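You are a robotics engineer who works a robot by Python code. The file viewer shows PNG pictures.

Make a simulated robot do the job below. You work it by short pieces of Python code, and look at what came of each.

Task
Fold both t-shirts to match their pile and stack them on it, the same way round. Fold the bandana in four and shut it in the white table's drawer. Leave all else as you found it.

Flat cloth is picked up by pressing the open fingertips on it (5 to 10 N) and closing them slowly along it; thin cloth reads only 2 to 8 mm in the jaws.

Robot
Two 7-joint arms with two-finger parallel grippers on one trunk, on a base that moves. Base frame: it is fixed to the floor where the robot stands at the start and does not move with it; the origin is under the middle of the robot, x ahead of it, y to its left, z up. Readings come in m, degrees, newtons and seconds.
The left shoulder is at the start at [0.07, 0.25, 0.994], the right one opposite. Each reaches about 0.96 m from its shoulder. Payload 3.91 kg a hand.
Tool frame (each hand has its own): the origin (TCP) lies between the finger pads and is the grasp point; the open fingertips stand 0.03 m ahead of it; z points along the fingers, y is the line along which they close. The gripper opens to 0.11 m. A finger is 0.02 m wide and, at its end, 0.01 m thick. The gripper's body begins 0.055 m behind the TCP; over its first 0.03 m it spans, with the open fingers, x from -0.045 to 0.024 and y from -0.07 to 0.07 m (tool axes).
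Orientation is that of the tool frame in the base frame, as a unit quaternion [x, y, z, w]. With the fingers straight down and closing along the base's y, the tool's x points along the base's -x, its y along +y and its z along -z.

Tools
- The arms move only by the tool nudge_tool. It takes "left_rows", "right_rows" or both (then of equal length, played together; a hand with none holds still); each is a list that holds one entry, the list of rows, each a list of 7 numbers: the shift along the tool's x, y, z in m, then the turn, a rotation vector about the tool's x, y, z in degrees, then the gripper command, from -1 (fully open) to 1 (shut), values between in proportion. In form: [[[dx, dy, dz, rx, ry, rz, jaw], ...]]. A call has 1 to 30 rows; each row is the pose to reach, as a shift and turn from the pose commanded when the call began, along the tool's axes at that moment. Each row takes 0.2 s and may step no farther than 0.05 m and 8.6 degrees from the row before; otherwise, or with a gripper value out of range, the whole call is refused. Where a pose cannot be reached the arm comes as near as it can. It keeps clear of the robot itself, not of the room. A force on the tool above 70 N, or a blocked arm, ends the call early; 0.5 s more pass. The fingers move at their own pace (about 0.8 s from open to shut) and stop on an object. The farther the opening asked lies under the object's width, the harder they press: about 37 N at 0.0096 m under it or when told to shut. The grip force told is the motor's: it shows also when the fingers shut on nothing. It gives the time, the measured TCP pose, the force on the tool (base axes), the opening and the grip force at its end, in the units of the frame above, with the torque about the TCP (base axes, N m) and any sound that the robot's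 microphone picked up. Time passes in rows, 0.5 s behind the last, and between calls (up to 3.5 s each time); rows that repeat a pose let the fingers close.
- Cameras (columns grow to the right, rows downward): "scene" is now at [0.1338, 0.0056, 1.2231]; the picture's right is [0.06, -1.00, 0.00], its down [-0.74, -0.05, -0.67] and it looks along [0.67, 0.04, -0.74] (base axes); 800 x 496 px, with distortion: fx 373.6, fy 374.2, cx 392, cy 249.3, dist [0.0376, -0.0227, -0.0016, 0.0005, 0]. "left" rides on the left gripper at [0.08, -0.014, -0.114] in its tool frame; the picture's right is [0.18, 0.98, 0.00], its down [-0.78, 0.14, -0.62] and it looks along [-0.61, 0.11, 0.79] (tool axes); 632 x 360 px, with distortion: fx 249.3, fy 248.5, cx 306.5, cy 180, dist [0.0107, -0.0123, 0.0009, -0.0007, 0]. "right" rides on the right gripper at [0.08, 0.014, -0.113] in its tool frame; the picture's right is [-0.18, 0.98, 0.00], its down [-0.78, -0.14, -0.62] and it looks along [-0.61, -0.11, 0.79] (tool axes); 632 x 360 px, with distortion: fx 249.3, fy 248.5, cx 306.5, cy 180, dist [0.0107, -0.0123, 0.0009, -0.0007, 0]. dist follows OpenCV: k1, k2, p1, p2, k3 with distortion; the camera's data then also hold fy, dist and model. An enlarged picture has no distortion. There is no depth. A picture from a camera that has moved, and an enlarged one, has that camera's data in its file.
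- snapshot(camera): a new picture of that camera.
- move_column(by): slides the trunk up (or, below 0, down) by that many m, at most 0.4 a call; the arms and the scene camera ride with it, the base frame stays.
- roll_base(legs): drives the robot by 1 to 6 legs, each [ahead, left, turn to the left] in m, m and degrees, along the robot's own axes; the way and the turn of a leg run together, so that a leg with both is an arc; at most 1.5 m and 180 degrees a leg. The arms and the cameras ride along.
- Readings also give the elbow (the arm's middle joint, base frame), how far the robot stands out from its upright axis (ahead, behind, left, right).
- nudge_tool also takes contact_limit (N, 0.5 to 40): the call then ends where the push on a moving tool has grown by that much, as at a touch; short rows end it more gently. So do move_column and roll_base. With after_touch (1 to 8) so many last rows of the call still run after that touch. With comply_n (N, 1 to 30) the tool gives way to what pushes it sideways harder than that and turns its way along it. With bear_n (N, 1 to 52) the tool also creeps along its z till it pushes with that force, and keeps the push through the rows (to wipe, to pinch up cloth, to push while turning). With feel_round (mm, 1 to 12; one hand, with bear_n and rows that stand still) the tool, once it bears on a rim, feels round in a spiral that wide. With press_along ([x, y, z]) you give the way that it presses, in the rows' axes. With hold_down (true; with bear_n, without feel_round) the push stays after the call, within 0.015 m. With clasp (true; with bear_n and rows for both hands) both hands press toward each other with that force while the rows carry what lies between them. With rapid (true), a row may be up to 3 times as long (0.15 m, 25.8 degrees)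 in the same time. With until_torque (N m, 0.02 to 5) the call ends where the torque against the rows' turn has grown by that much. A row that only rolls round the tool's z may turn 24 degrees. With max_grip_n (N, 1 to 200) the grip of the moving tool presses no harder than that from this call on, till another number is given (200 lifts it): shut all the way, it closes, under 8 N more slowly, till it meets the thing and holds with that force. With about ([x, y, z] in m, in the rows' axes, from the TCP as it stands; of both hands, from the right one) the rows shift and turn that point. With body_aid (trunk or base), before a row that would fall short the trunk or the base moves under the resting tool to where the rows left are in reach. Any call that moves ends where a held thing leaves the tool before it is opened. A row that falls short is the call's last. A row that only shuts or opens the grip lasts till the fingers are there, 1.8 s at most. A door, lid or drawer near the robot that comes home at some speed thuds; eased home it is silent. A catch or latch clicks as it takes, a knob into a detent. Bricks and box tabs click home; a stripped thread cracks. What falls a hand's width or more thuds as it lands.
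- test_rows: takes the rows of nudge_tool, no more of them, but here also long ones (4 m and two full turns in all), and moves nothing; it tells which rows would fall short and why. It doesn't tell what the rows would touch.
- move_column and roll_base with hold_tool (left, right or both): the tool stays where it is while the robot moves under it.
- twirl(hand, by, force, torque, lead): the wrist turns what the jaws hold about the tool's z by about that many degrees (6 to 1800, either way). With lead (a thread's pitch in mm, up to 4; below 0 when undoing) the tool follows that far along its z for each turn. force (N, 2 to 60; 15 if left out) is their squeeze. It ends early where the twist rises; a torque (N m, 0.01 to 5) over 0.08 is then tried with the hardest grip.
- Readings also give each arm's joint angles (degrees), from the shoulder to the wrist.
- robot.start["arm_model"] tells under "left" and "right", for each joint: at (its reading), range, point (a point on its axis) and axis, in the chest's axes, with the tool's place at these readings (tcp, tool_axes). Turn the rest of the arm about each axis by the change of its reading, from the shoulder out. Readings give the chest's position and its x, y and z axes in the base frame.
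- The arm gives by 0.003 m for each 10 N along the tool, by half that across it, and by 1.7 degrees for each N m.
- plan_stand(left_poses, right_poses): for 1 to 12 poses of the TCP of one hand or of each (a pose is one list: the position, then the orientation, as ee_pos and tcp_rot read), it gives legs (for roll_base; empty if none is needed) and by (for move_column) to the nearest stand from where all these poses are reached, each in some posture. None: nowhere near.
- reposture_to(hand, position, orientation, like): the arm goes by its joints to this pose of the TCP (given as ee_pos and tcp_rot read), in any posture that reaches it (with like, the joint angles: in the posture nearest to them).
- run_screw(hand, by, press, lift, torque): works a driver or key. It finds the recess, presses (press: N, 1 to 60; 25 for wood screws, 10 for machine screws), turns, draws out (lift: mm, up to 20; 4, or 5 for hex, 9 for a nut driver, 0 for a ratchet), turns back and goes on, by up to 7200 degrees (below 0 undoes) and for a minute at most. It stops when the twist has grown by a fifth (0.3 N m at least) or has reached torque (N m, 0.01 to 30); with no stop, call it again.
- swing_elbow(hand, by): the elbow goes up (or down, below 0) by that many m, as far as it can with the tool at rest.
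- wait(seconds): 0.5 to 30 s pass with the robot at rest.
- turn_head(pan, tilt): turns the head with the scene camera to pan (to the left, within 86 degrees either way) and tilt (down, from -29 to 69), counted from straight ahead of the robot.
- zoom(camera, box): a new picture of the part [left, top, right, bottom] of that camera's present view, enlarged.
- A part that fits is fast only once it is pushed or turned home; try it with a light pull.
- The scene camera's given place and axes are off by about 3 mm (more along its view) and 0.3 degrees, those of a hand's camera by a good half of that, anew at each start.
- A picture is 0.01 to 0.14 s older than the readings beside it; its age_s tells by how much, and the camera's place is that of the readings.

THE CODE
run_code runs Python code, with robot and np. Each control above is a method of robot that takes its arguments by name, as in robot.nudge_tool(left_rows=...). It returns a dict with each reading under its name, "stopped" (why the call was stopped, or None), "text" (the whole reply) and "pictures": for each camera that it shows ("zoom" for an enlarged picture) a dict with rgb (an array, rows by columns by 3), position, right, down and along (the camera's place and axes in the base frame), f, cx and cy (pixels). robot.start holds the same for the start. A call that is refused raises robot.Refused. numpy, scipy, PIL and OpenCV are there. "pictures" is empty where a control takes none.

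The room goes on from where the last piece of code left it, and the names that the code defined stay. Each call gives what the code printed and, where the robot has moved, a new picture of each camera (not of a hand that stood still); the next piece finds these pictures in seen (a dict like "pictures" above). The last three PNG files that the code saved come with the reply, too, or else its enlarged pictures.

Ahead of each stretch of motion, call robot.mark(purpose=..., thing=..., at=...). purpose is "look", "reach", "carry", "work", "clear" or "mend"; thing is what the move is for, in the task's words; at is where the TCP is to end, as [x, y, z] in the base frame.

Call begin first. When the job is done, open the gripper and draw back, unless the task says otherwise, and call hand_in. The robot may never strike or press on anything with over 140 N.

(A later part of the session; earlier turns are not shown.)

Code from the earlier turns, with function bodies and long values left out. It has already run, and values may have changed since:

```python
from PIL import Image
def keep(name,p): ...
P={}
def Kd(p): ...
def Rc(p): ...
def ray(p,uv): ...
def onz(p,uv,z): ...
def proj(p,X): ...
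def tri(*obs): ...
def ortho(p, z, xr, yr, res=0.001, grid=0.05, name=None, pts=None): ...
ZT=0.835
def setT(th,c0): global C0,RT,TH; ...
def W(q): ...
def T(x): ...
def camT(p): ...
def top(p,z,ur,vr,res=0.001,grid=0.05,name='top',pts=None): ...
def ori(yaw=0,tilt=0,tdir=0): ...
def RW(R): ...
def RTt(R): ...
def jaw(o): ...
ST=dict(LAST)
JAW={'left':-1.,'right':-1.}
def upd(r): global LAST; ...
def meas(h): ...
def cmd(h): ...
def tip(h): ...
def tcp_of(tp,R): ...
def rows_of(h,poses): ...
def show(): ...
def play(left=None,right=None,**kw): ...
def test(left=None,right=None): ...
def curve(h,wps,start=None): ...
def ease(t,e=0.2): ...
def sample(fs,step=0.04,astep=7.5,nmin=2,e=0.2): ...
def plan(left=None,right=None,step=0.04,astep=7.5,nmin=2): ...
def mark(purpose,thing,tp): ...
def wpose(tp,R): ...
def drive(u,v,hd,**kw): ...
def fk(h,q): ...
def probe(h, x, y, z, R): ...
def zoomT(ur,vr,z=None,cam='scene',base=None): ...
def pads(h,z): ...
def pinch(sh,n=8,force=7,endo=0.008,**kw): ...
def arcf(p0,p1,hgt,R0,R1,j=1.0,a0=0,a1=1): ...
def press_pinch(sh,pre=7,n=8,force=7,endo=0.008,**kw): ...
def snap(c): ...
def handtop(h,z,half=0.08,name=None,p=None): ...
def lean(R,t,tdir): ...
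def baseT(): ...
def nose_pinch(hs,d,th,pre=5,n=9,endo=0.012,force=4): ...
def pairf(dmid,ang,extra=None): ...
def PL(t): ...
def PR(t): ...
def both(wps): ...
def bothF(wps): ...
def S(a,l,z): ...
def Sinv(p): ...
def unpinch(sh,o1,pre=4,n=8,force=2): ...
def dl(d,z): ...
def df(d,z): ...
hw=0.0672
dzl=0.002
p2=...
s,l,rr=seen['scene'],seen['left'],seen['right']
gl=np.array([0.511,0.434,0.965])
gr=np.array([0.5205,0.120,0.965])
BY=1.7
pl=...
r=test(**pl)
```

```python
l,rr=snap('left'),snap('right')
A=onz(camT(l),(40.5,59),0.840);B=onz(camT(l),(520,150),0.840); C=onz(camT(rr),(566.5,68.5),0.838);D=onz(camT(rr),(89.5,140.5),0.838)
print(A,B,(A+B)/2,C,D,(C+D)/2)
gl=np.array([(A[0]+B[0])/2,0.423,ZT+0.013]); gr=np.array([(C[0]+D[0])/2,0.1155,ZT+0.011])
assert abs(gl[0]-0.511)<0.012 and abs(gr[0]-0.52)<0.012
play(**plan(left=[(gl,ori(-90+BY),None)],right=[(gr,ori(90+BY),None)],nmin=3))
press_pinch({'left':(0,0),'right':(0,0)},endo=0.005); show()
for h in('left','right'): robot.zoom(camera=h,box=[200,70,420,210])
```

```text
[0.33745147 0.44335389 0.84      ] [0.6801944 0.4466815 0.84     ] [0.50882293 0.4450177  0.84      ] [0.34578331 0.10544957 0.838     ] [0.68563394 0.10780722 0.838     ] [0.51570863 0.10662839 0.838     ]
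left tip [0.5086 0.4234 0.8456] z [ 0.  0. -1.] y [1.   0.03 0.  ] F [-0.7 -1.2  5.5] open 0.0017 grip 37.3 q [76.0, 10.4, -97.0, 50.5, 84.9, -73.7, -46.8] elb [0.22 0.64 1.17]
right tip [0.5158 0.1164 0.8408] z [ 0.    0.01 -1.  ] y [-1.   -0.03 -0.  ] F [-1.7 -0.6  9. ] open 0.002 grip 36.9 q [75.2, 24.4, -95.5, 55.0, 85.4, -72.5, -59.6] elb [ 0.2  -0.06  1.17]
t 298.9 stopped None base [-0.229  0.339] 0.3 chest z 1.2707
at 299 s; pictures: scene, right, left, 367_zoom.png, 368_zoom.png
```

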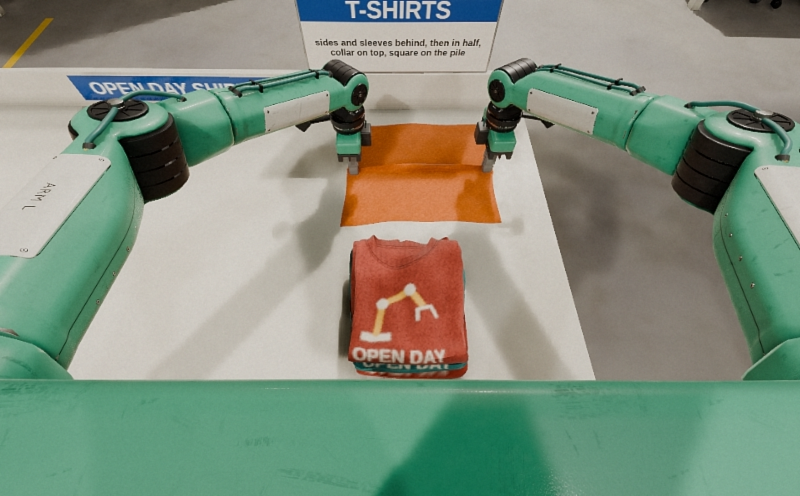

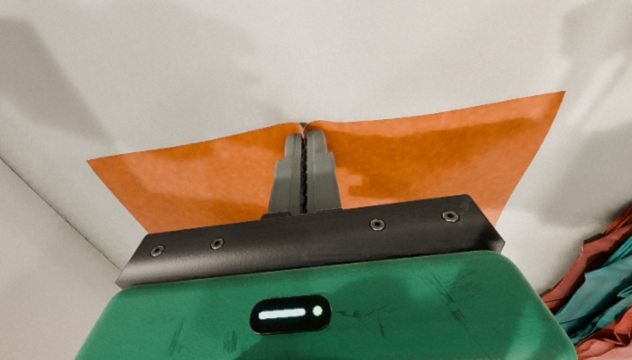

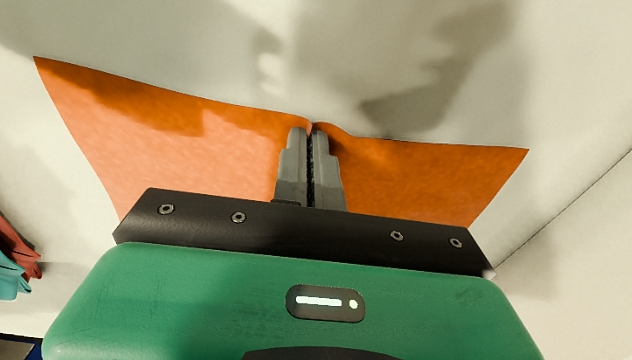

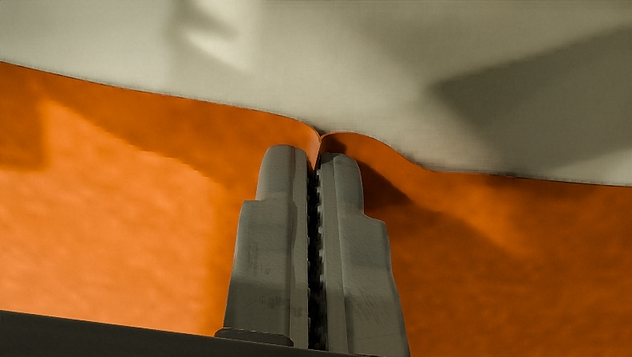

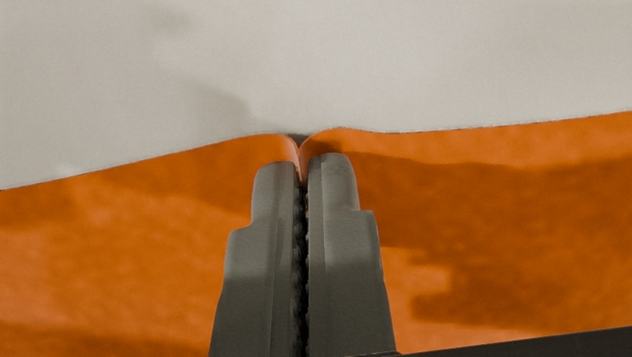

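```python
L0=tip('left');R0=tip('right')
mark("work","bandana, fold in half",[0.49,0.425,1.035])
pl=plan(left=[(L0+[0,0.001,0.08],None,None),([0.49,0.4255,1.035],ori(-90),None)],right=[(R0+[0,-0.001,0.08],None,None),([0.49,0.115,1.031],ori(90),None)],step=0.018)
r=test(**pl)
if 'every row' in r['text']:
    play(**pl); show()
    za=robot.zoom(camera='scene',box=[310,60,560,220])['pictures']['zoom']
    for h in('left','right'): robot.zoom(camera=h,box=[200,0,420,210])
```

```text
every row is in reach
left tip [0.4909 0.426  1.0333] z [-0.01 -0.01 -1.  ] y [ 1.    0.   -0.01] F [ 0.1 -2.4 -0.7] open 0.0017 grip 36.9 q [89.7, 17.7, -91.7, 66.7, 90.8, -87.8, -41.0] elb [0.23 0.69 1.27]
right tip [0.4898 0.1147 1.0298] z [ 0. -0. -1.] y [-1. -0. -0.] F [-0.2  1.7 -0.1] open 0.002 grip 36.9 q [89.3, 33.1, -91.6, 73.5, 89.6, -87.6, -49.3] elb [ 0.19 -0.11  1.27]
t 302.1 stopped None base [-0.229  0.339] 0.3 chest z 1.2716
at 303 s; pictures: scene, right, left, 372_zoom.png, 373_zoom.png, 374_zoom.png
```

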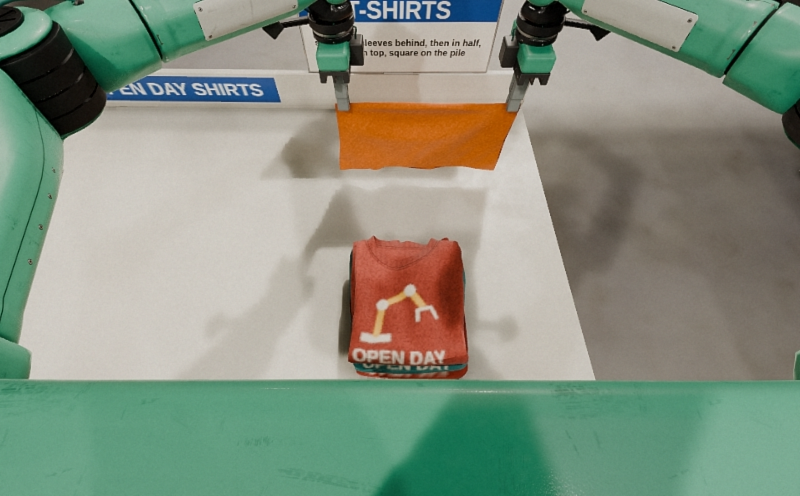

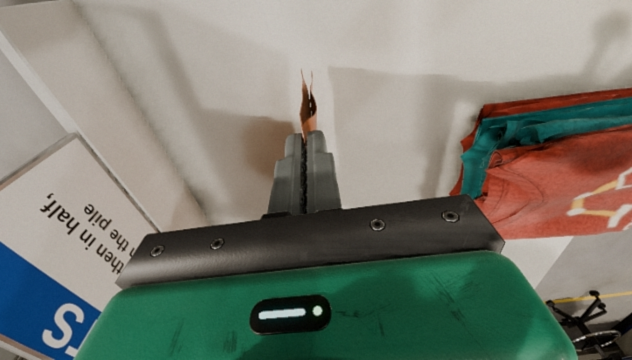

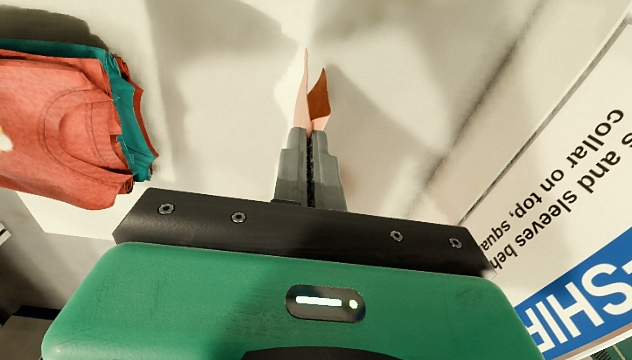

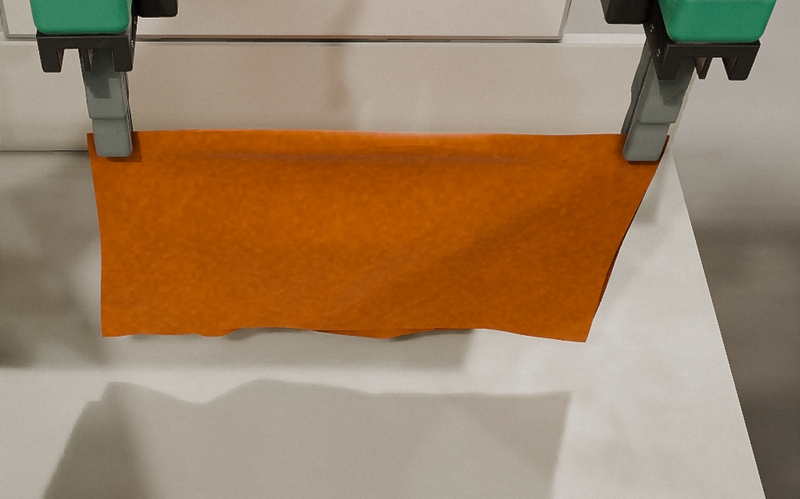

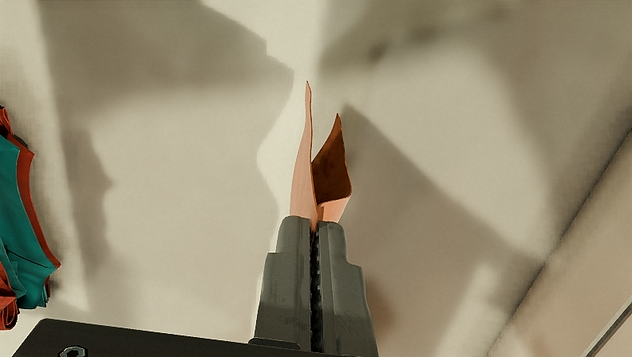

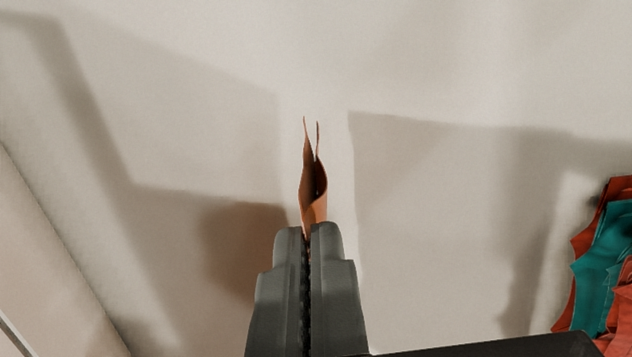

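```python
mark("carry","bandana folded in half",[0.40,0.825,0.968])
drive(-0.229,0.74,0.3); 
vm=(tip('left')[1]+tip('right')[1])/2; hb=0.154; print(vm)
def bothB(wps): return dict(left=[([u,v+hb,z+0.0035],ori(-90,t,0),j) for u,v,z,t,j in wps],right=[([u,v-hb,z],ori(90,t,0),j) for u,v,z,t,j in wps])
pl=plan(**bothB([(0.46,0.67,0.995,5,None),(0.37,0.67,0.962,14,None)]),step=0.022); r=test(**pl)
if 'every row' in r['text']:
    play(**pl); show()
    for h in('left','right'): robot.zoom(camera=h,box=[170,0,470,210])
```

```text
0.6647923113655867
every row is in reach
left tip [0.3705 0.8241 0.9662] z [ 0.24 -0.   -0.97] y [0.97 0.   0.24] F [-0.  -0.7 -0.6] open 0.0017 grip 36.9 q [85.7, 30.5, -98.1, 104.3, 69.7, -77.4, -12.7] elb [0.2  1.17 1.24]
right tip [0.3707 0.5155 0.9619] z [ 0.24 -0.   -0.97] y [-0.97 -0.   -0.24] F [-0.5  0.3 -0.2] open 0.002 grip 36.6 q [83.2, 47.8, -95.7, 109.1, 68.9, -75.1, -25.1] elb [0.12 0.2  1.24]
t 309.1 stopped None base [-0.225  0.737] 0.1 chest z 1.2718
at 309 s; pictures: scene, right, left, 379_zoom.png, 380_zoom.png
```

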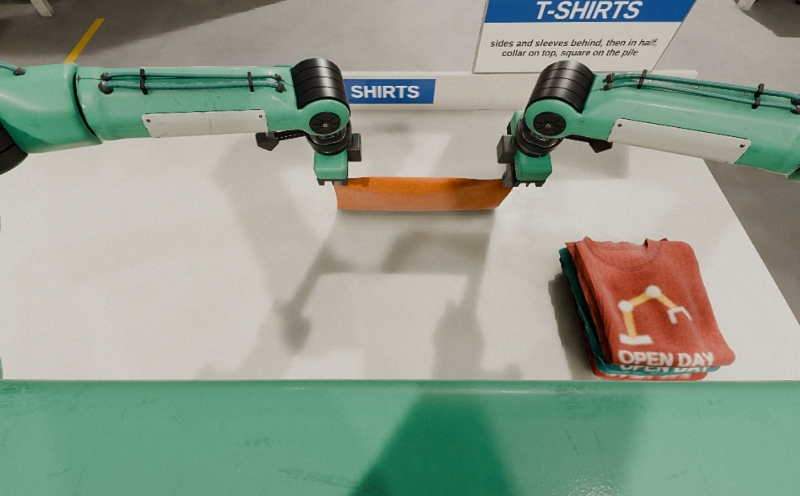

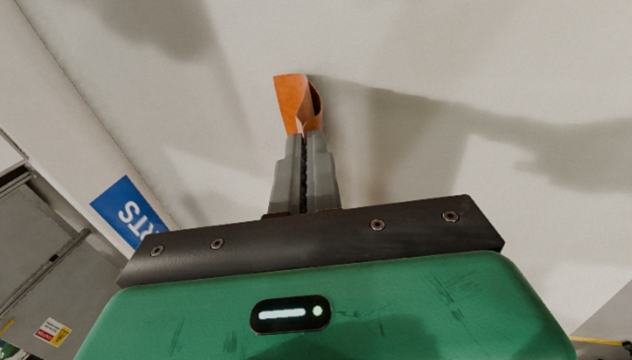

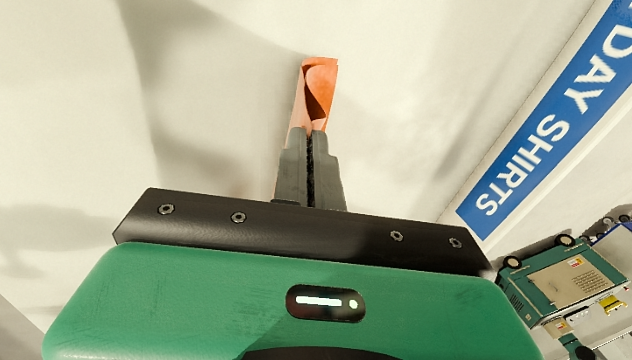

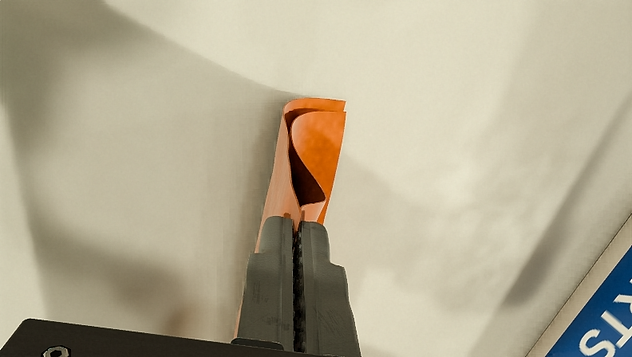

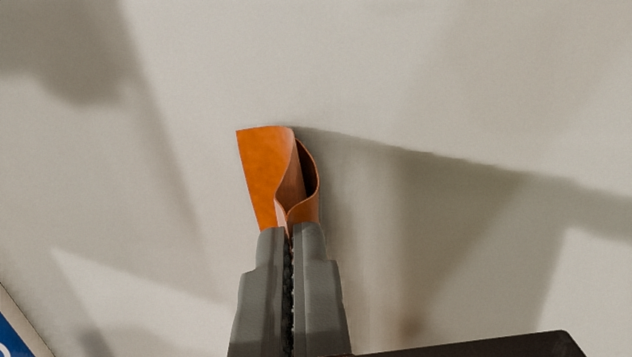

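```python
mark("work","bandana, fold in half",[0.085,0.824,0.853])
drive(-0.40,0.737,0.1)
vm=(tip('left')[1]+tip('right')[1])/2; print(vm,tip('left'),tip('right'))
pl=plan(**bothB([(0.135,vm,0.905,30,None),(0.085,vm,0.852,42,None)]),step=0.018,astep=5); r=test(**pl)
if 'every row' in r['text']:
    play(**pl); show()
    z=zoomT((0.0,0.32),(0.44,0.9)); top(z,ZT+0.003,(0.0,0.32),(0.44,0.9),0.0006,name='t6')
    for h in('left','right'): Image.fromarray(robot.zoom(camera=h,box=[170,0,470,210])['pictures']['zoom']['rgb']).save('z'+h+'.png')
```

```text
0.6712237608934738 [0.19712984 0.82537603 0.96529486] [0.19778972 0.51707149 0.9610951 ]
every row is in reach
left tip [0.0839 0.8257 0.8557] z [ 0.67  0.   -0.74] y [ 0.74 -0.    0.67] F [ 0.3 -0.8 -0.2] open 0.0017 grip 37.2 q [69.4, 30.2, -114.8, 124.0, 13.0, -86.1, 20.8] elb [-0.    1.17  1.14]
right tip [0.0848 0.5169 0.8519] z [ 0.67  0.   -0.74] y [-0.74  0.   -0.67] F [-0.7  1.2 -0.6] open 0.002 grip 37.4 q [60.6, 54.2, -106.7, 129.1, 4.7, -73.0, 8.4] elb [-0.12  0.17  1.14]
t 314.4 stopped None base [-0.403  0.732] 0.3 chest z 1.2707
at 315 s; pictures: scene, right, left, t6.png, zleft.png, zright.png
```

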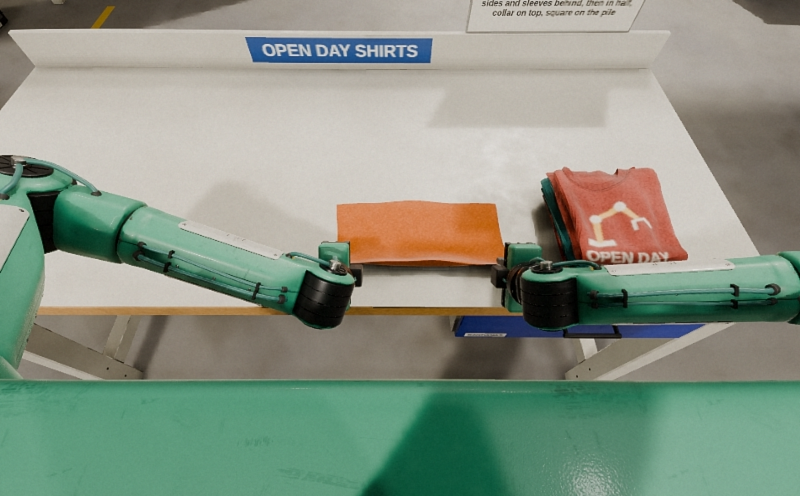

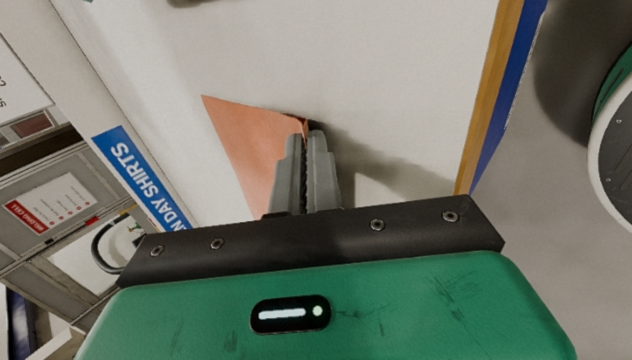

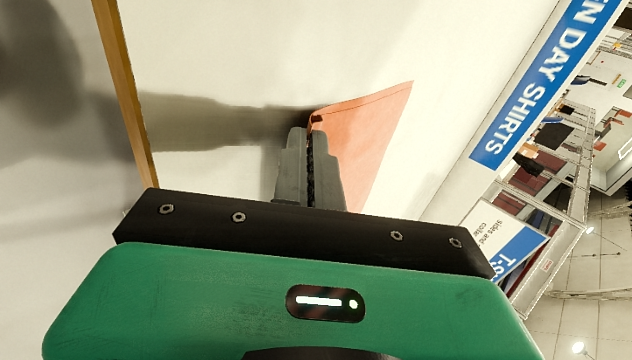

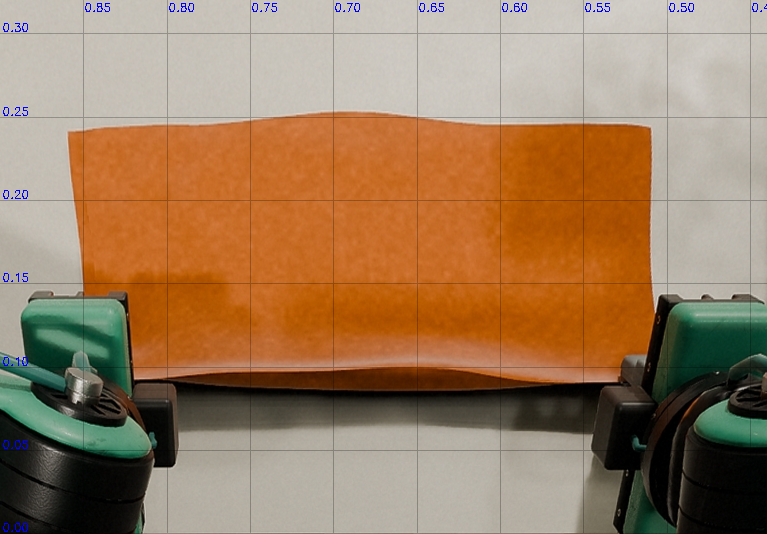

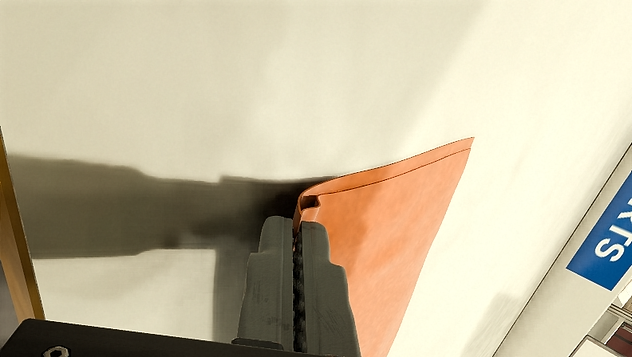

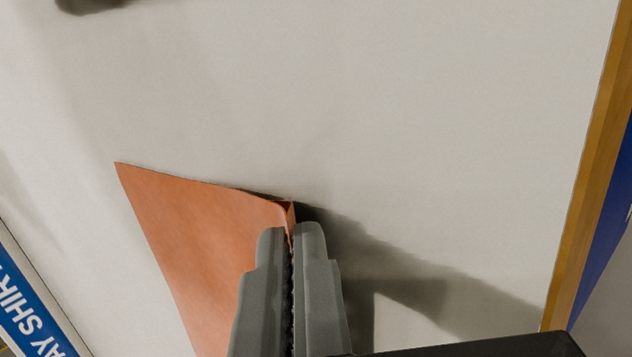

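```python
mark("clear","bandana folded in half",[0.04,0.825,0.88])
JAW['left']=JAW['right']=jaw(0.004)
pl=plan(**bothB([(0.080,vm,0.857,43,jaw(0.02)),(0.06,vm,0.864,44,jaw(0.028)),(0.035,vm,0.882,44,jaw(0.032))]),step=0.009,astep=4)
play(**pl)
RH=ori(90,52,0)
hb_=np.array([-0.032,0.34,0.772]); ap=RH.apply([0,0,1])
gH=hb_+ap*0.015
mark("reach","drawer handle",gH-ap*0.05)
pl=plan(left=[([0.06,0.86,0.96],ori(-110,15,0),jaw(0.042))],right=[([-0.04,0.47,0.885],ori(90,47,0),None),(gH-ap*0.055,RH,jaw(0.034))],step=0.03)
r=test(**pl)
r2=test(right=pl['right']+[(tcp_of(gH,RH),RH,0)]+[(tcp_of(gH-[d,0,0],RH),RH,0) for d in(0.1,0.2,0.3,0.35)])
if 'every row' in r['text']:
    play(**pl); show()
    z=zoomT((0.0,0.32),(0.44,0.9)); top(z,ZT+0.003,(0.0,0.32),(0.44,0.9),0.0006,name='t6')
```

```text
right hand would fall short: row 4, 5, 6 (row 4: joint 4 at its end (1 is at the shoulder); short by 0.01 m and 0.0 degrees; another posture of the arm reaches the last pose; with body_aid the robot looks for a place from which the rows are in reach)
right hand would fall short: row 4, 5, 6 (row 4: joint 4 at its end (1 is at the shoulder); short by 0.01 m and 0.0 degrees; another posture of the arm reaches the last pose; with body_aid the robot looks for a place from which the rows are in reach)
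at 317 s; pictures: scene, right, left
```

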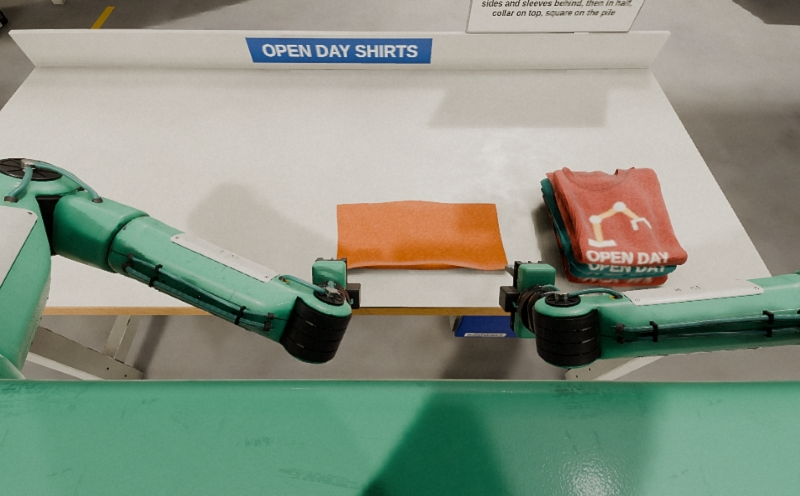

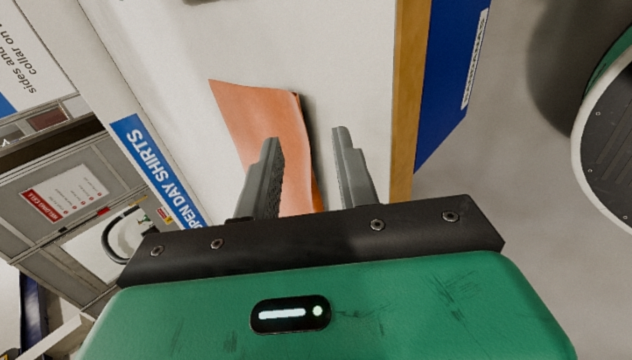

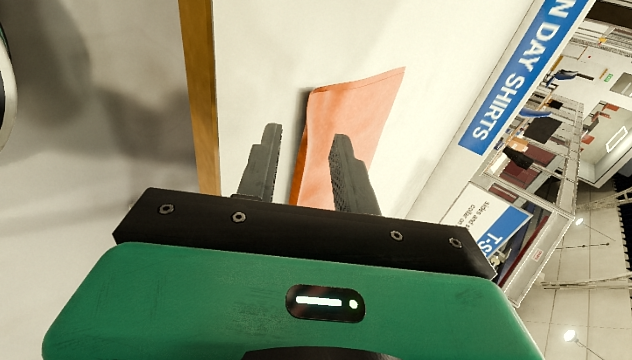

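```python
pl=plan(left=[([0.06,0.86,0.96],ori(-110,15,0),jaw(0.042))],right=[([-0.01,0.50,0.866],ori(90,42,0),None),([-0.05,0.43,0.825],ori(90,46,0),None),(gH-ap*0.055,RH,jaw(0.034))],step=0.03)
r=test(**pl)
r2=test(right=pl['right']+[(tcp_of(gH,RH),RH,0)]+[(tcp_of(gH-[d,0,0],RH),RH,0) for d in(0.1,0.2,0.3,0.35)])
if 'every row' in r['text']:
    play(**pl); show()
    z=zoomT((0.0,0.32),(0.44,0.9)); top(z,ZT+0.003,(0.0,0.32),(0.44,0.9),0.0006,name='t6')
```

```text
every row is in reach
every row is in reach
left tip [0.0594 0.8603 0.9595] z [ 0.26 -0.01 -0.97] y [ 0.91 -0.34  0.25] F [ 0.2 -0.4 -0.2] open 0.0418 grip 0.1 q [88.1, 39.1, -106.1, 129.3, 62.1, -78.3, -15.0] elb [-0.01  1.22  1.26]
right tip [-0.065   0.3397  0.7979] z [ 0.78 -0.   -0.62] y [-0.62  0.   -0.78] F [-0.7  1.2 -0.7] open 0.033 grip 0.0 q [42.2, 81.0, -119.4, 127.5, -46.3, -59.2, 34.2] elb [-0.28  0.09  1.21]
t 319.6 stopped None base [-0.403  0.732] 0.3 chest z 1.2724
at 320 s; pictures: scene, right, left, t6.png
```

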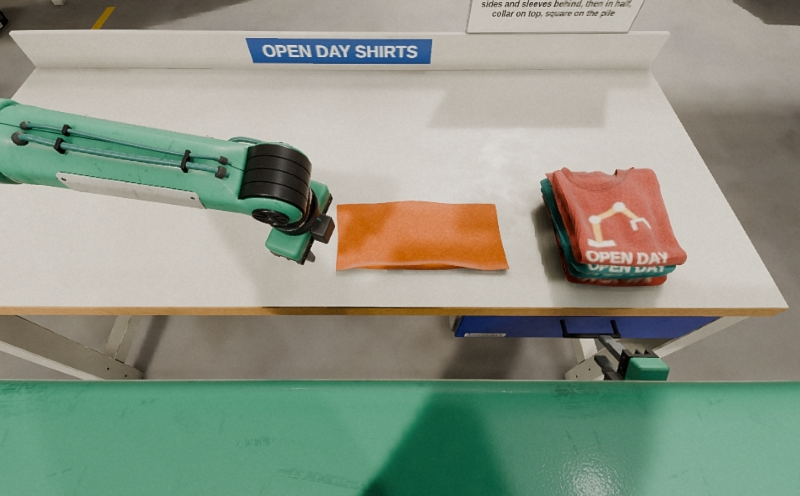

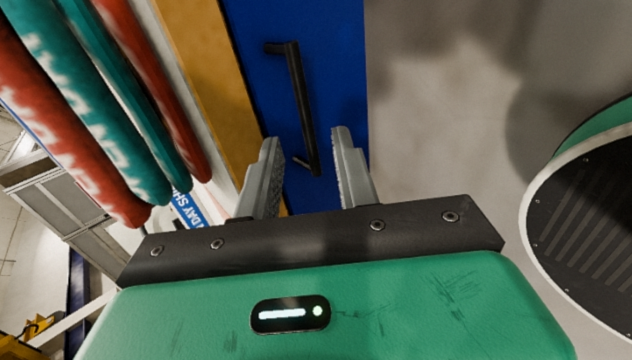

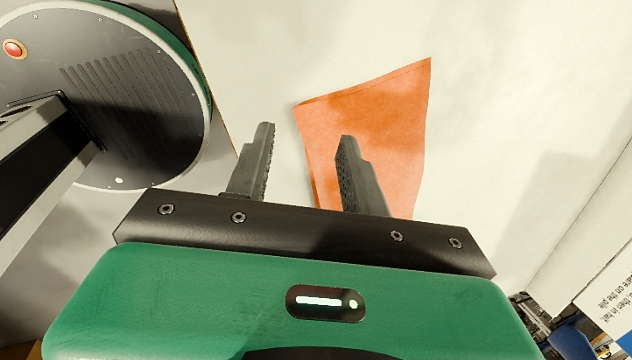

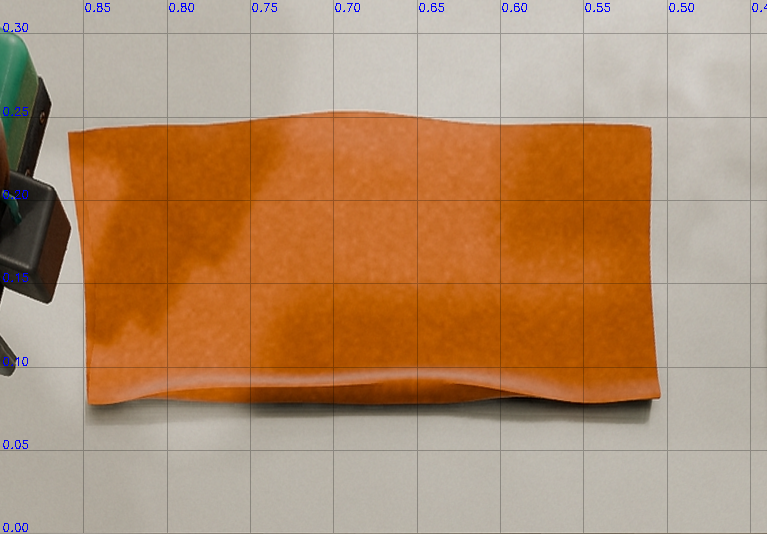

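```python
s,rr=seen['scene'],seen['right']
for n,o in [('bar L',[(s,(564,336)),(rr,(316,174))]),('bar R',[(s,(620,336)),(rr,(291,44))]),('post L',[(s,(562,321)),(rr,(293,158))]),('post R',[(s,(613,321)),(rr,(266,47))]),('bar L2',[(P['r8'],(404,195)),(rr,(316,174))]),('bar R2',[(P['r8'],(408,147)),(rr,(291,44))])]:
    X,e=tri(*o); print(n,T(X).round(4),e)
print(proj(camT(rr),[[-0.032,0.2875,0.772],[-0.032,0.3935,0.772],[-0.032,0.34,0.772]]))
robot.zoom(camera='right',box=[220,20,400,200]);
```

```text
bar L [-0.0315  0.3979  0.7709] [0.0005, 0.0005]
bar R [-0.0305  0.2888  0.7699] [0.0004, 0.0004]
post L [6.000e-04 3.933e-01 7.715e-01] [0.0022, 0.0022]
post R [0.0009 0.292  0.7707] [0.0018, 0.0018]
bar L2 [-0.0317  0.3953  0.7705] [0.002, 0.002]
bar R2 [-0.0315  0.2878  0.7706] [0.0006, 0.0006]
[[289.94172279  42.96740204]
 [315.23991979 171.23675966]
 [304.55363836 116.99430109]]
at 320 s; pictures: 400_zoom.png
```

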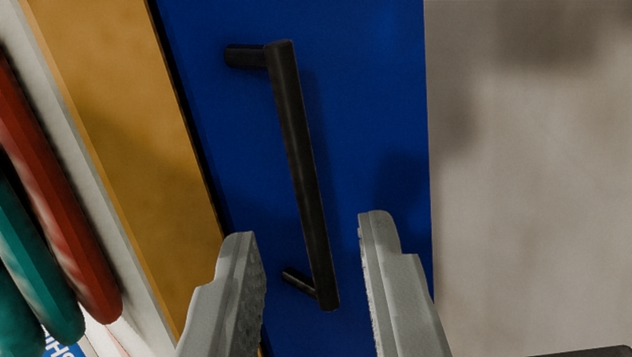

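```python
hb_=np.array([-0.0315,0.342,0.7705]); gH=hb_+ap*0.012
mark("reach","drawer handle",gH)
pl=plan(right=[(gH,RH,jaw(0.028))],step=0.012)
pl['right']+=[(pl['right'][-1][0],RH,j) for j in(jaw(0.015),1.0,1.0)]
play(**pl); show()
assert 0.005<ST['right_opening']<0.016
mark("work","drawer, pull open",gH-[0.3,0,0])
p0=tip('right')
pl=plan(right=[(p0-[0.19,0,0],meas('right')[1],1.0)],step=0.018)
play(**pl,comply_n=8); show()
```

```text
left tip [0.0599 0.8599 0.9595] z [ 0.26 -0.   -0.97] y [ 0.91 -0.34  0.25] F [ 0.2 -0.2 -0.1] open 0.0418 grip 0.1 q [88.2, 39.1, -105.9, 129.4, 62.2, -78.4, -14.9] elb [-0.01  1.22  1.26]
right tip [-0.0207  0.3419  0.7637] z [ 0.79 -0.   -0.61] y [-0.61 -0.   -0.79] F [ 0.7 -0.7  1.1] open 0.0099 grip 37.0 q [45.3, 74.5, -119.4, 120.2, -42.9, -58.2, 35.6] elb [-0.25  0.1   1.18]
t 322.3 stopped None base [-0.403  0.732] 0.3 chest z 1.271
left tip [0.0601 0.8603 0.9594] z [ 0.26 -0.   -0.97] y [ 0.91 -0.34  0.25] F [ 0.3 -0.6 -0.1] open 0.0418 grip 0.0 q [88.2, 39.1, -105.9, 129.4, 62.2, -78.4, -15.0] elb [-0.01  1.22  1.26]
right tip [-0.2101  0.342   0.7643] z [ 0.8 -0.  -0.6] y [-0.6 -0.  -0.8] F [ 2.7  3.2 -0.9] open 0.0095 grip 37.2 q [23.4, 75.8, -126.2, 123.0, -66.2, -78.1, 44.6] elb [-0.3   0.1   1.16]
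t 325.5 stopped None base [-0.403  0.732] 0.3 chest z 1.271
at 326 s; pictures: scene, right
```

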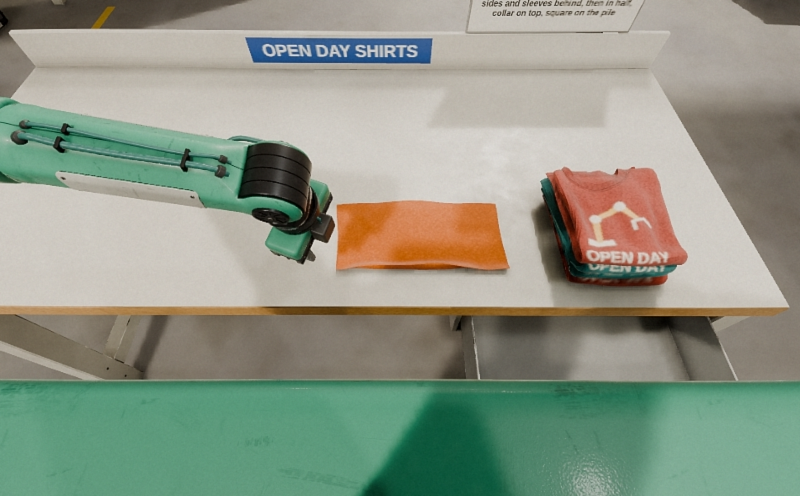

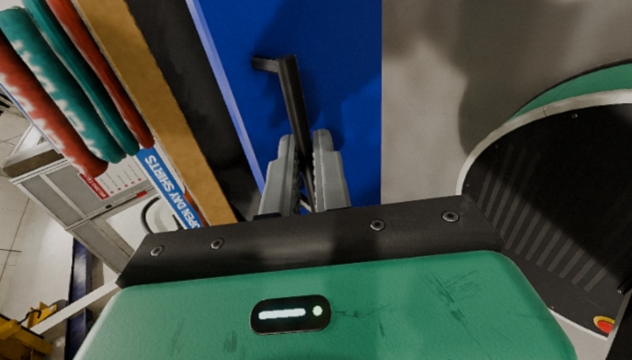

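```python
pl=plan(right=[(p0-[0.32,0,0],meas('right')[1],1.0)],step=0.012)
r=test(**pl)
play(**pl,comply_n=8,contact_limit=12); show()
robot.zoom(camera='scene',box=[440,290,780,390]);
```

```text
every row is in reach
left tip [0.06   0.8599 0.9593] z [ 0.26 -0.   -0.97] y [ 0.91 -0.34  0.25] F [ 0.3 -0.6  0. ] open 0.0418 grip 0.0 q [88.2, 39.1, -105.9, 129.3, 62.3, -78.3, -15.0] elb [-0.01  1.22  1.25]
right tip [-0.3398  0.3421  0.7644] z [ 0.8 -0.  -0.6] y [-0.6 -0.  -0.8] F [ 2.8 -0.1 -0.9] open 0.0095 grip 37.6 q [6.8, 69.6, -129.7, 116.4, -76.2, -94.3, 48.6] elb [-0.32  0.12  1.12]
t 331.3 stopped None base [-0.403  0.732] 0.3 chest z 1.2711
at 331 s; pictures: scene, right, 406_zoom.png
```

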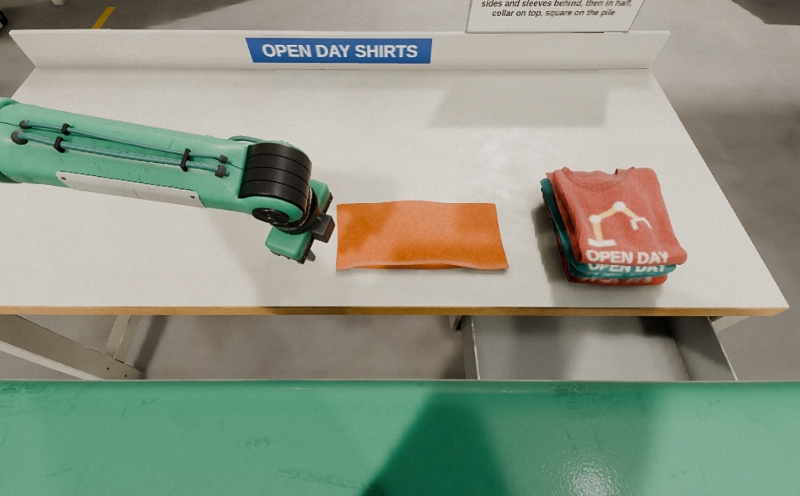

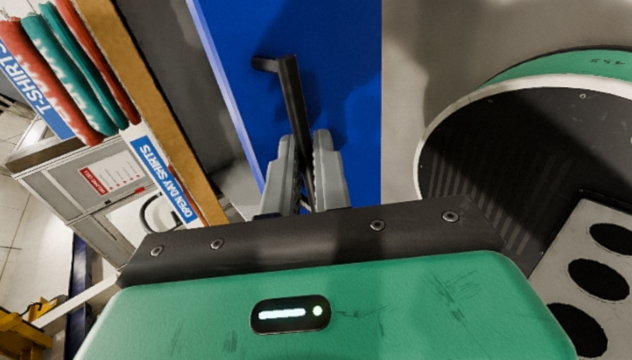

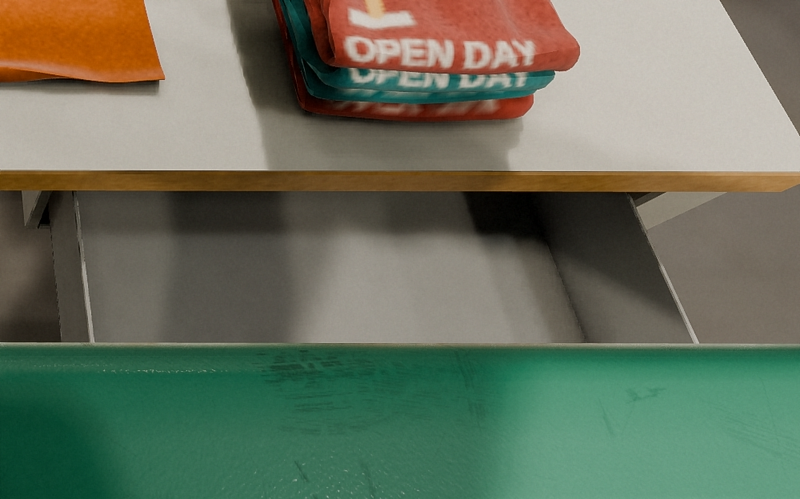

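```python
OL=ori(-180,9,180); OR=ori(0,9,0)
gl=np.array([0.220,0.681,0.865]); gr=np.array([0.096,0.678,0.865])
p0=tip('right'); Rr=meas('right')[1]
mark("clear","drawer handle",p0-ap*0.035)
pl=plan(right=[(p0-ap*0.002,Rr,jaw(0.028)),(p0-ap*0.036,RH,jaw(0.03))],step=0.012,nmin=5)
pl['right']=[(cmd('right')[0],Rr,jaw(0.024))]*2+pl['right'][1:]
s0=(p0-ap*0.036,RH,jaw(0.03))
fr=curve('right',[([-0.355,0.31,0.832],ori(88,32,0),None),([-0.24,0.31,0.85],ori(70,14,0),jaw(0.04)),([-0.09,0.44,0.885],ori(40,9,0),jaw(0.05)),([0.05,0.63,0.90],ori(8,9,0),None),(gr,OR,None)],start=s0)
fl=curve('left',[([0.18,0.80,0.95],ori(-150,3,180),jaw(0.05)),(gl+[0.005,0.01,0.04],ori(-178,9,180),None),(gl,OL,None)])
p2=plan(left=fl,right=fr,step=0.04)
hold=(cmd('left')[0],cmd('left')[1],JAW['left'])
pt={'left':[hold]*len(pl['right'])+p2['left'],'right':pl['right']+p2['right']}
print(len(pt['left'])); r=test(**pt)
if 'every row' in r['text']:
    play(**pl)
    mark("reach","bandana, middle of both long edges",gl)
    play(**p2); show()
    handtop('left',ZT+0.004,half=0.2);handtop('right',ZT+0.004,half=0.2)
```

```text
35
right hand would fall short: row 13, 14, 15, 16, 17, 18, 19, 20, 21, 22, 23, 24, 25, 26, 27, 28, 29, 30 (row 13: joint 4 at its end (1 is at the shoulder); short by 0.024 m and 4.0 degrees; another posture of the arm reaches the last pose; with body_aid the robot looks for a place from which the rows are in reach)
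at 331 s; pictures: scene
```

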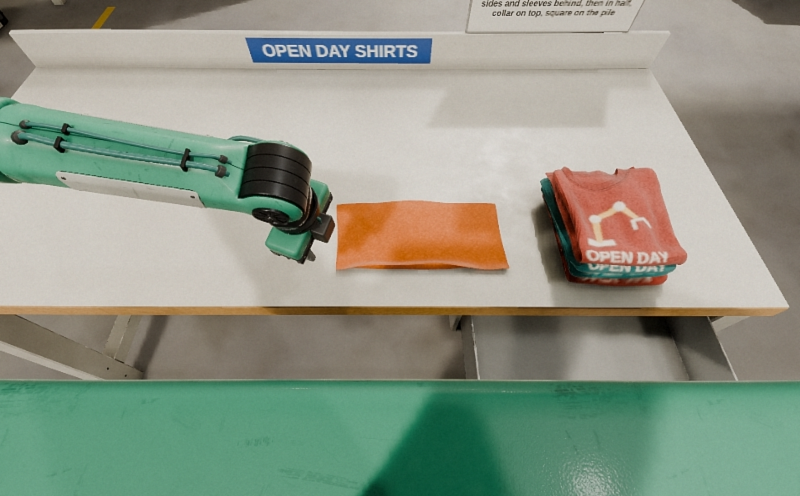

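```python
fr=curve('right',[([-0.355,0.27,0.828],ori(88,34,0),None),([-0.26,0.235,0.835],ori(75,16,0),jaw(0.04)),([-0.13,0.32,0.85],ori(55,9,0),None),([-0.035,0.48,0.882],ori(32,8,0),jaw(0.05)),([0.06,0.64,0.895],ori(6,9,0),None),(gr,OR,None)],start=s0)
p2=plan(left=fl,right=fr,step=0.045)
pt={'left':[hold]*2+p2['left'],'right':[pl['right'][3],pl['right'][-1]]+p2['right']}
print(len(pt['left'])); r=test(**pt)
if 'every row' in r['text']:
    mark("clear","drawer handle",p0-ap*0.035)
    play(**pl)
    mark("reach","bandana, middle of both long edges",gl)
    play(**p2); show()
    handtop('left',ZT+0.004,half=0.2);handtop('right',ZT+0.004,half=0.2)
```

```text
31
every row is in reach
left tip [0.2211 0.6815 0.8642] z [-0.16  0.   -0.99] y [ 0.   -1.   -0.01] F [-0.1 -0.5  0.3] open 0.0507 grip 0.1 q [78.7, 2.1, -102.0, 61.2, 93.5, -78.4, -120.8] elb [0.06 0.98 1.19]
right tip [0.0969 0.6776 0.8641] z [ 0.15 -0.   -0.99] y [ 0.  1. -0.] F [-0.5 -0.3 -0.1] open 0.05 grip 0.1 q [43.0, 23.9, -65.2, 110.4, 41.2, -101.6, 69.9] elb [-0.07  0.34  1.  ]
t 339.3 stopped None base [-0.403  0.732] 0.3 chest z 1.2709
at 339 s; pictures: scene, right, left, hleft.png, hright.png
```

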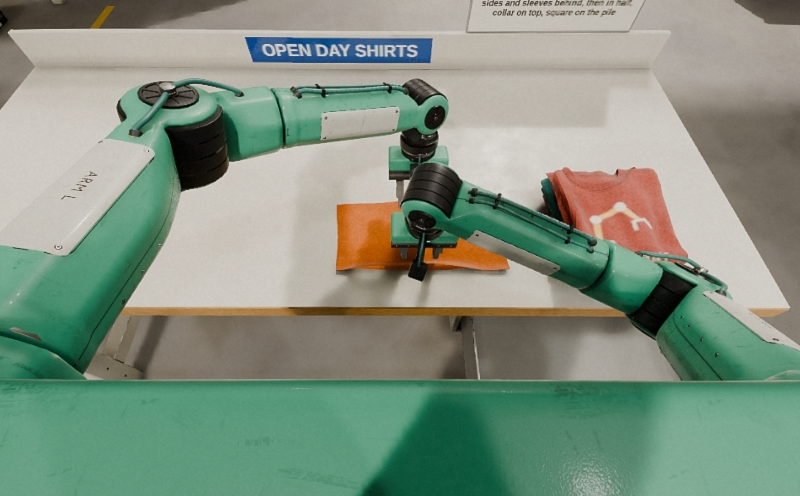

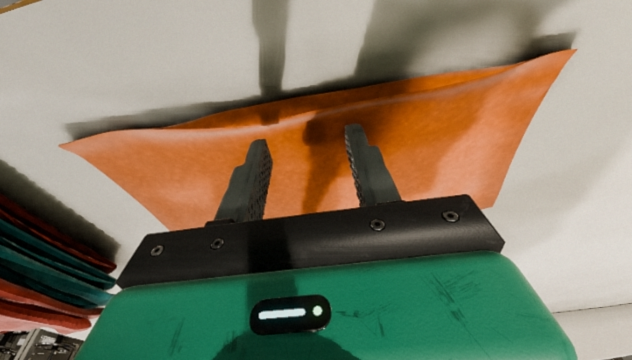

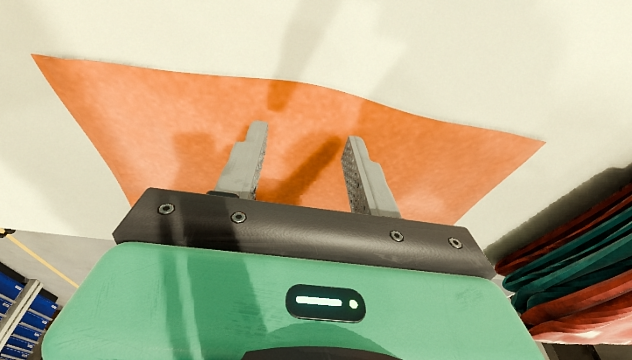

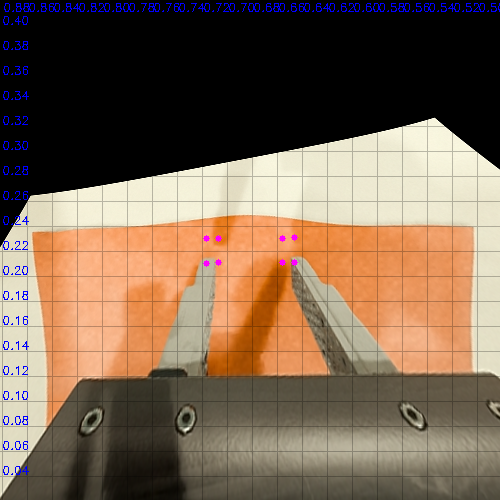

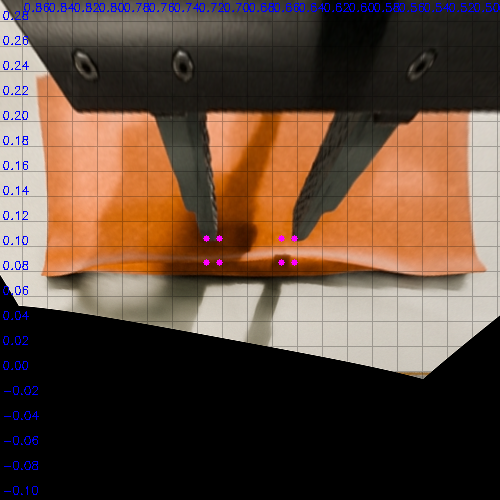

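```python
l,rr=snap('left'),snap('right')
A=onz(camT(l),(31,54),0.841);B=onz(camT(l),(546,141),0.841); C=onz(camT(rr),(577,49),0.845);D=onz(camT(rr),(58,145),0.845)
print(A,B,(A+B)/2,C,D,(C+D)/2)
gl=np.array([0.219,(A[1]+B[1])/2-0.001,0.849]); gr=np.array([0.094,(C[1]+D[1])/2,0.8465])
assert abs(gl[1]-0.681)<0.012 and abs(gr[1]-0.678)<0.012
pl=plan(left=[(gl+[0.002,0,0.008],OL,None),(gl,OL,None)],right=[(gr+[0.013,0,0.014],OR,None),(gr+[0.012,0,0.002],OR,None),(gr,OR,None)],step=0.008)
r=test(**pl)
play(**pl)
press_pinch({'left':(0,0),'right':(0,0)},endo=0.005,force=8); show()
for h in('left','right'): robot.zoom(camera=h,box=[200,70,420,210])
```

```text
[0.23660596 0.85353396 0.841     ] [0.24158799 0.50624887 0.841     ] [0.23909697 0.67989142 0.841     ] [0.07392496 0.83915434 0.845     ] [0.07688114 0.49753345 0.845     ] [0.07540305 0.66834389 0.845     ]
every row is in reach
left tip [0.2181 0.679  0.8464] z [-0.15 -0.   -0.99] y [-0. -1.  0.] F [-0.8 -0.1  8.4] open 0.0075 grip 33.2 q [77.2, 1.4, -102.8, 59.8, 93.2, -76.7, -122.0] elb [0.06 0.98 1.18]
right tip [0.0954 0.6685 0.842 ] z [ 0.16  0.   -0.99] y [-0.  1.  0.] F [ 0.5 -0.2  8.3] open 0.0082 grip 11.3 q [40.8, 25.4, -65.7, 109.5, 39.2, -98.2, 68.2] elb [-0.08  0.33  1.  ]
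t 355.4 stopped None base [-0.403  0.732] 0.3 chest z 1.2722
at 355 s; pictures: scene, right, left, 421_zoom.png, 422_zoom.png
```

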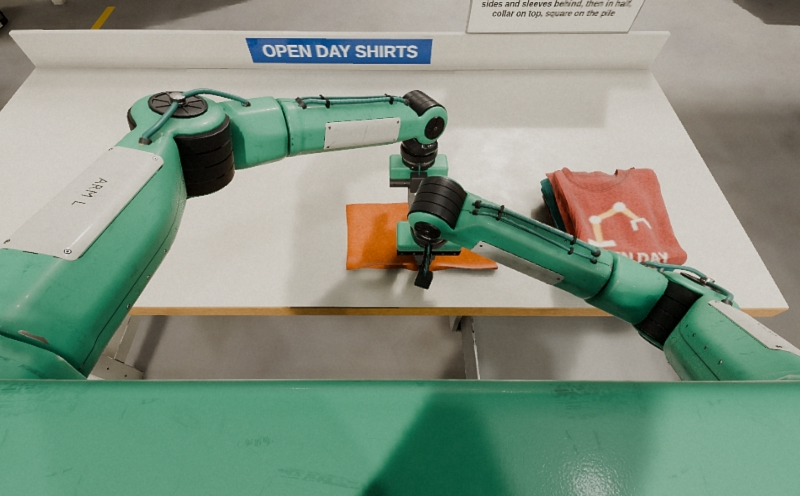

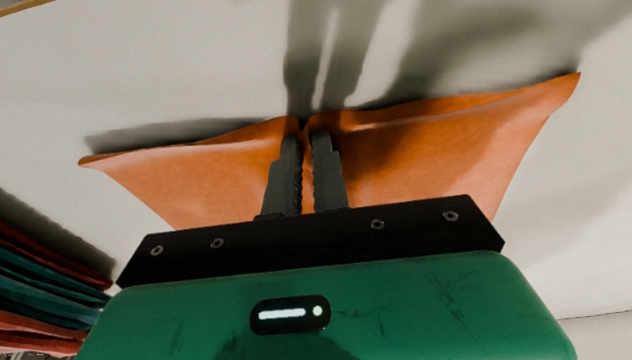

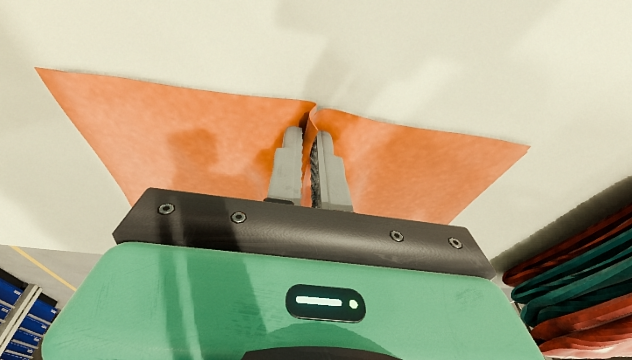

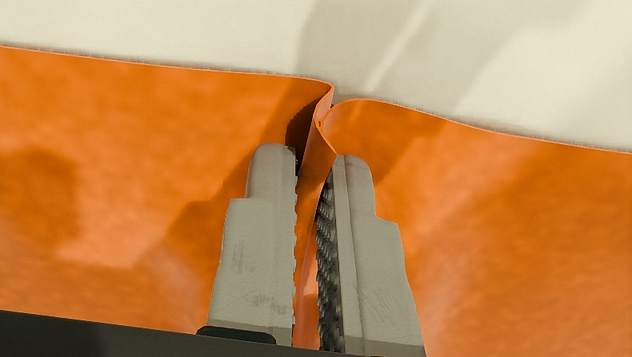

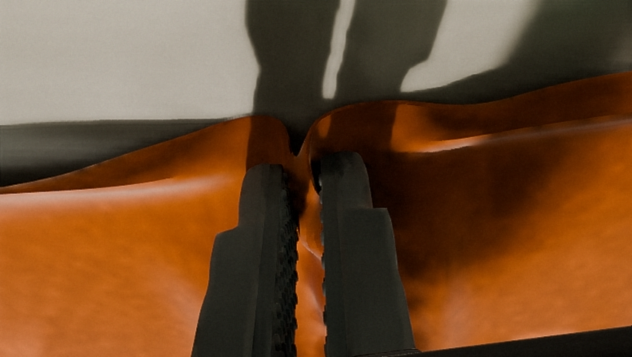

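```python
L0=tip('left');R0=tip('right')
mark("work","bandana, fold in four",L0+[0,0,0.18])
pl=plan(left=[(L0+[0,0,0.18],None,None)],right=[(R0+[0,0,0.18],None,None)],step=0.016)
r=test(**pl)
if 'every row' in r['text']:
    play(**pl); show()
    za=robot.zoom(camera='scene',box=[330,140,530,290])['pictures']['zoom']
    for h in('left','right'): robot.zoom(camera=h,box=[200,0,420,210])
```

```text
every row is in reach
left tip [0.2181 0.6786 1.0253] z [-0.16 -0.   -0.99] y [-0. -1.  0.] F [-0.3 -0.5 -0.1] open 0.0071 grip 31.9 q [91.1, 5.2, -95.9, 69.7, 101.0, -88.7, -116.3] elb [0.07 1.   1.28]
right tip [0.0961 0.6685 1.0209] z [ 0.16  0.   -0.99] y [-0.  1.  0.] F [-0.1 -0.5 -0.2] open 0.002 grip 37.0 q [73.8, 29.6, -77.3, 118.6, 70.1, -99.6, 84.9] elb [0.02 0.31 1.18]
t 359.3 stopped None base [-0.403  0.732] 0.3 chest z 1.2716
at 360 s; pictures: scene, right, left, 426_zoom.png, 427_zoom.png, 428_zoom.png
```

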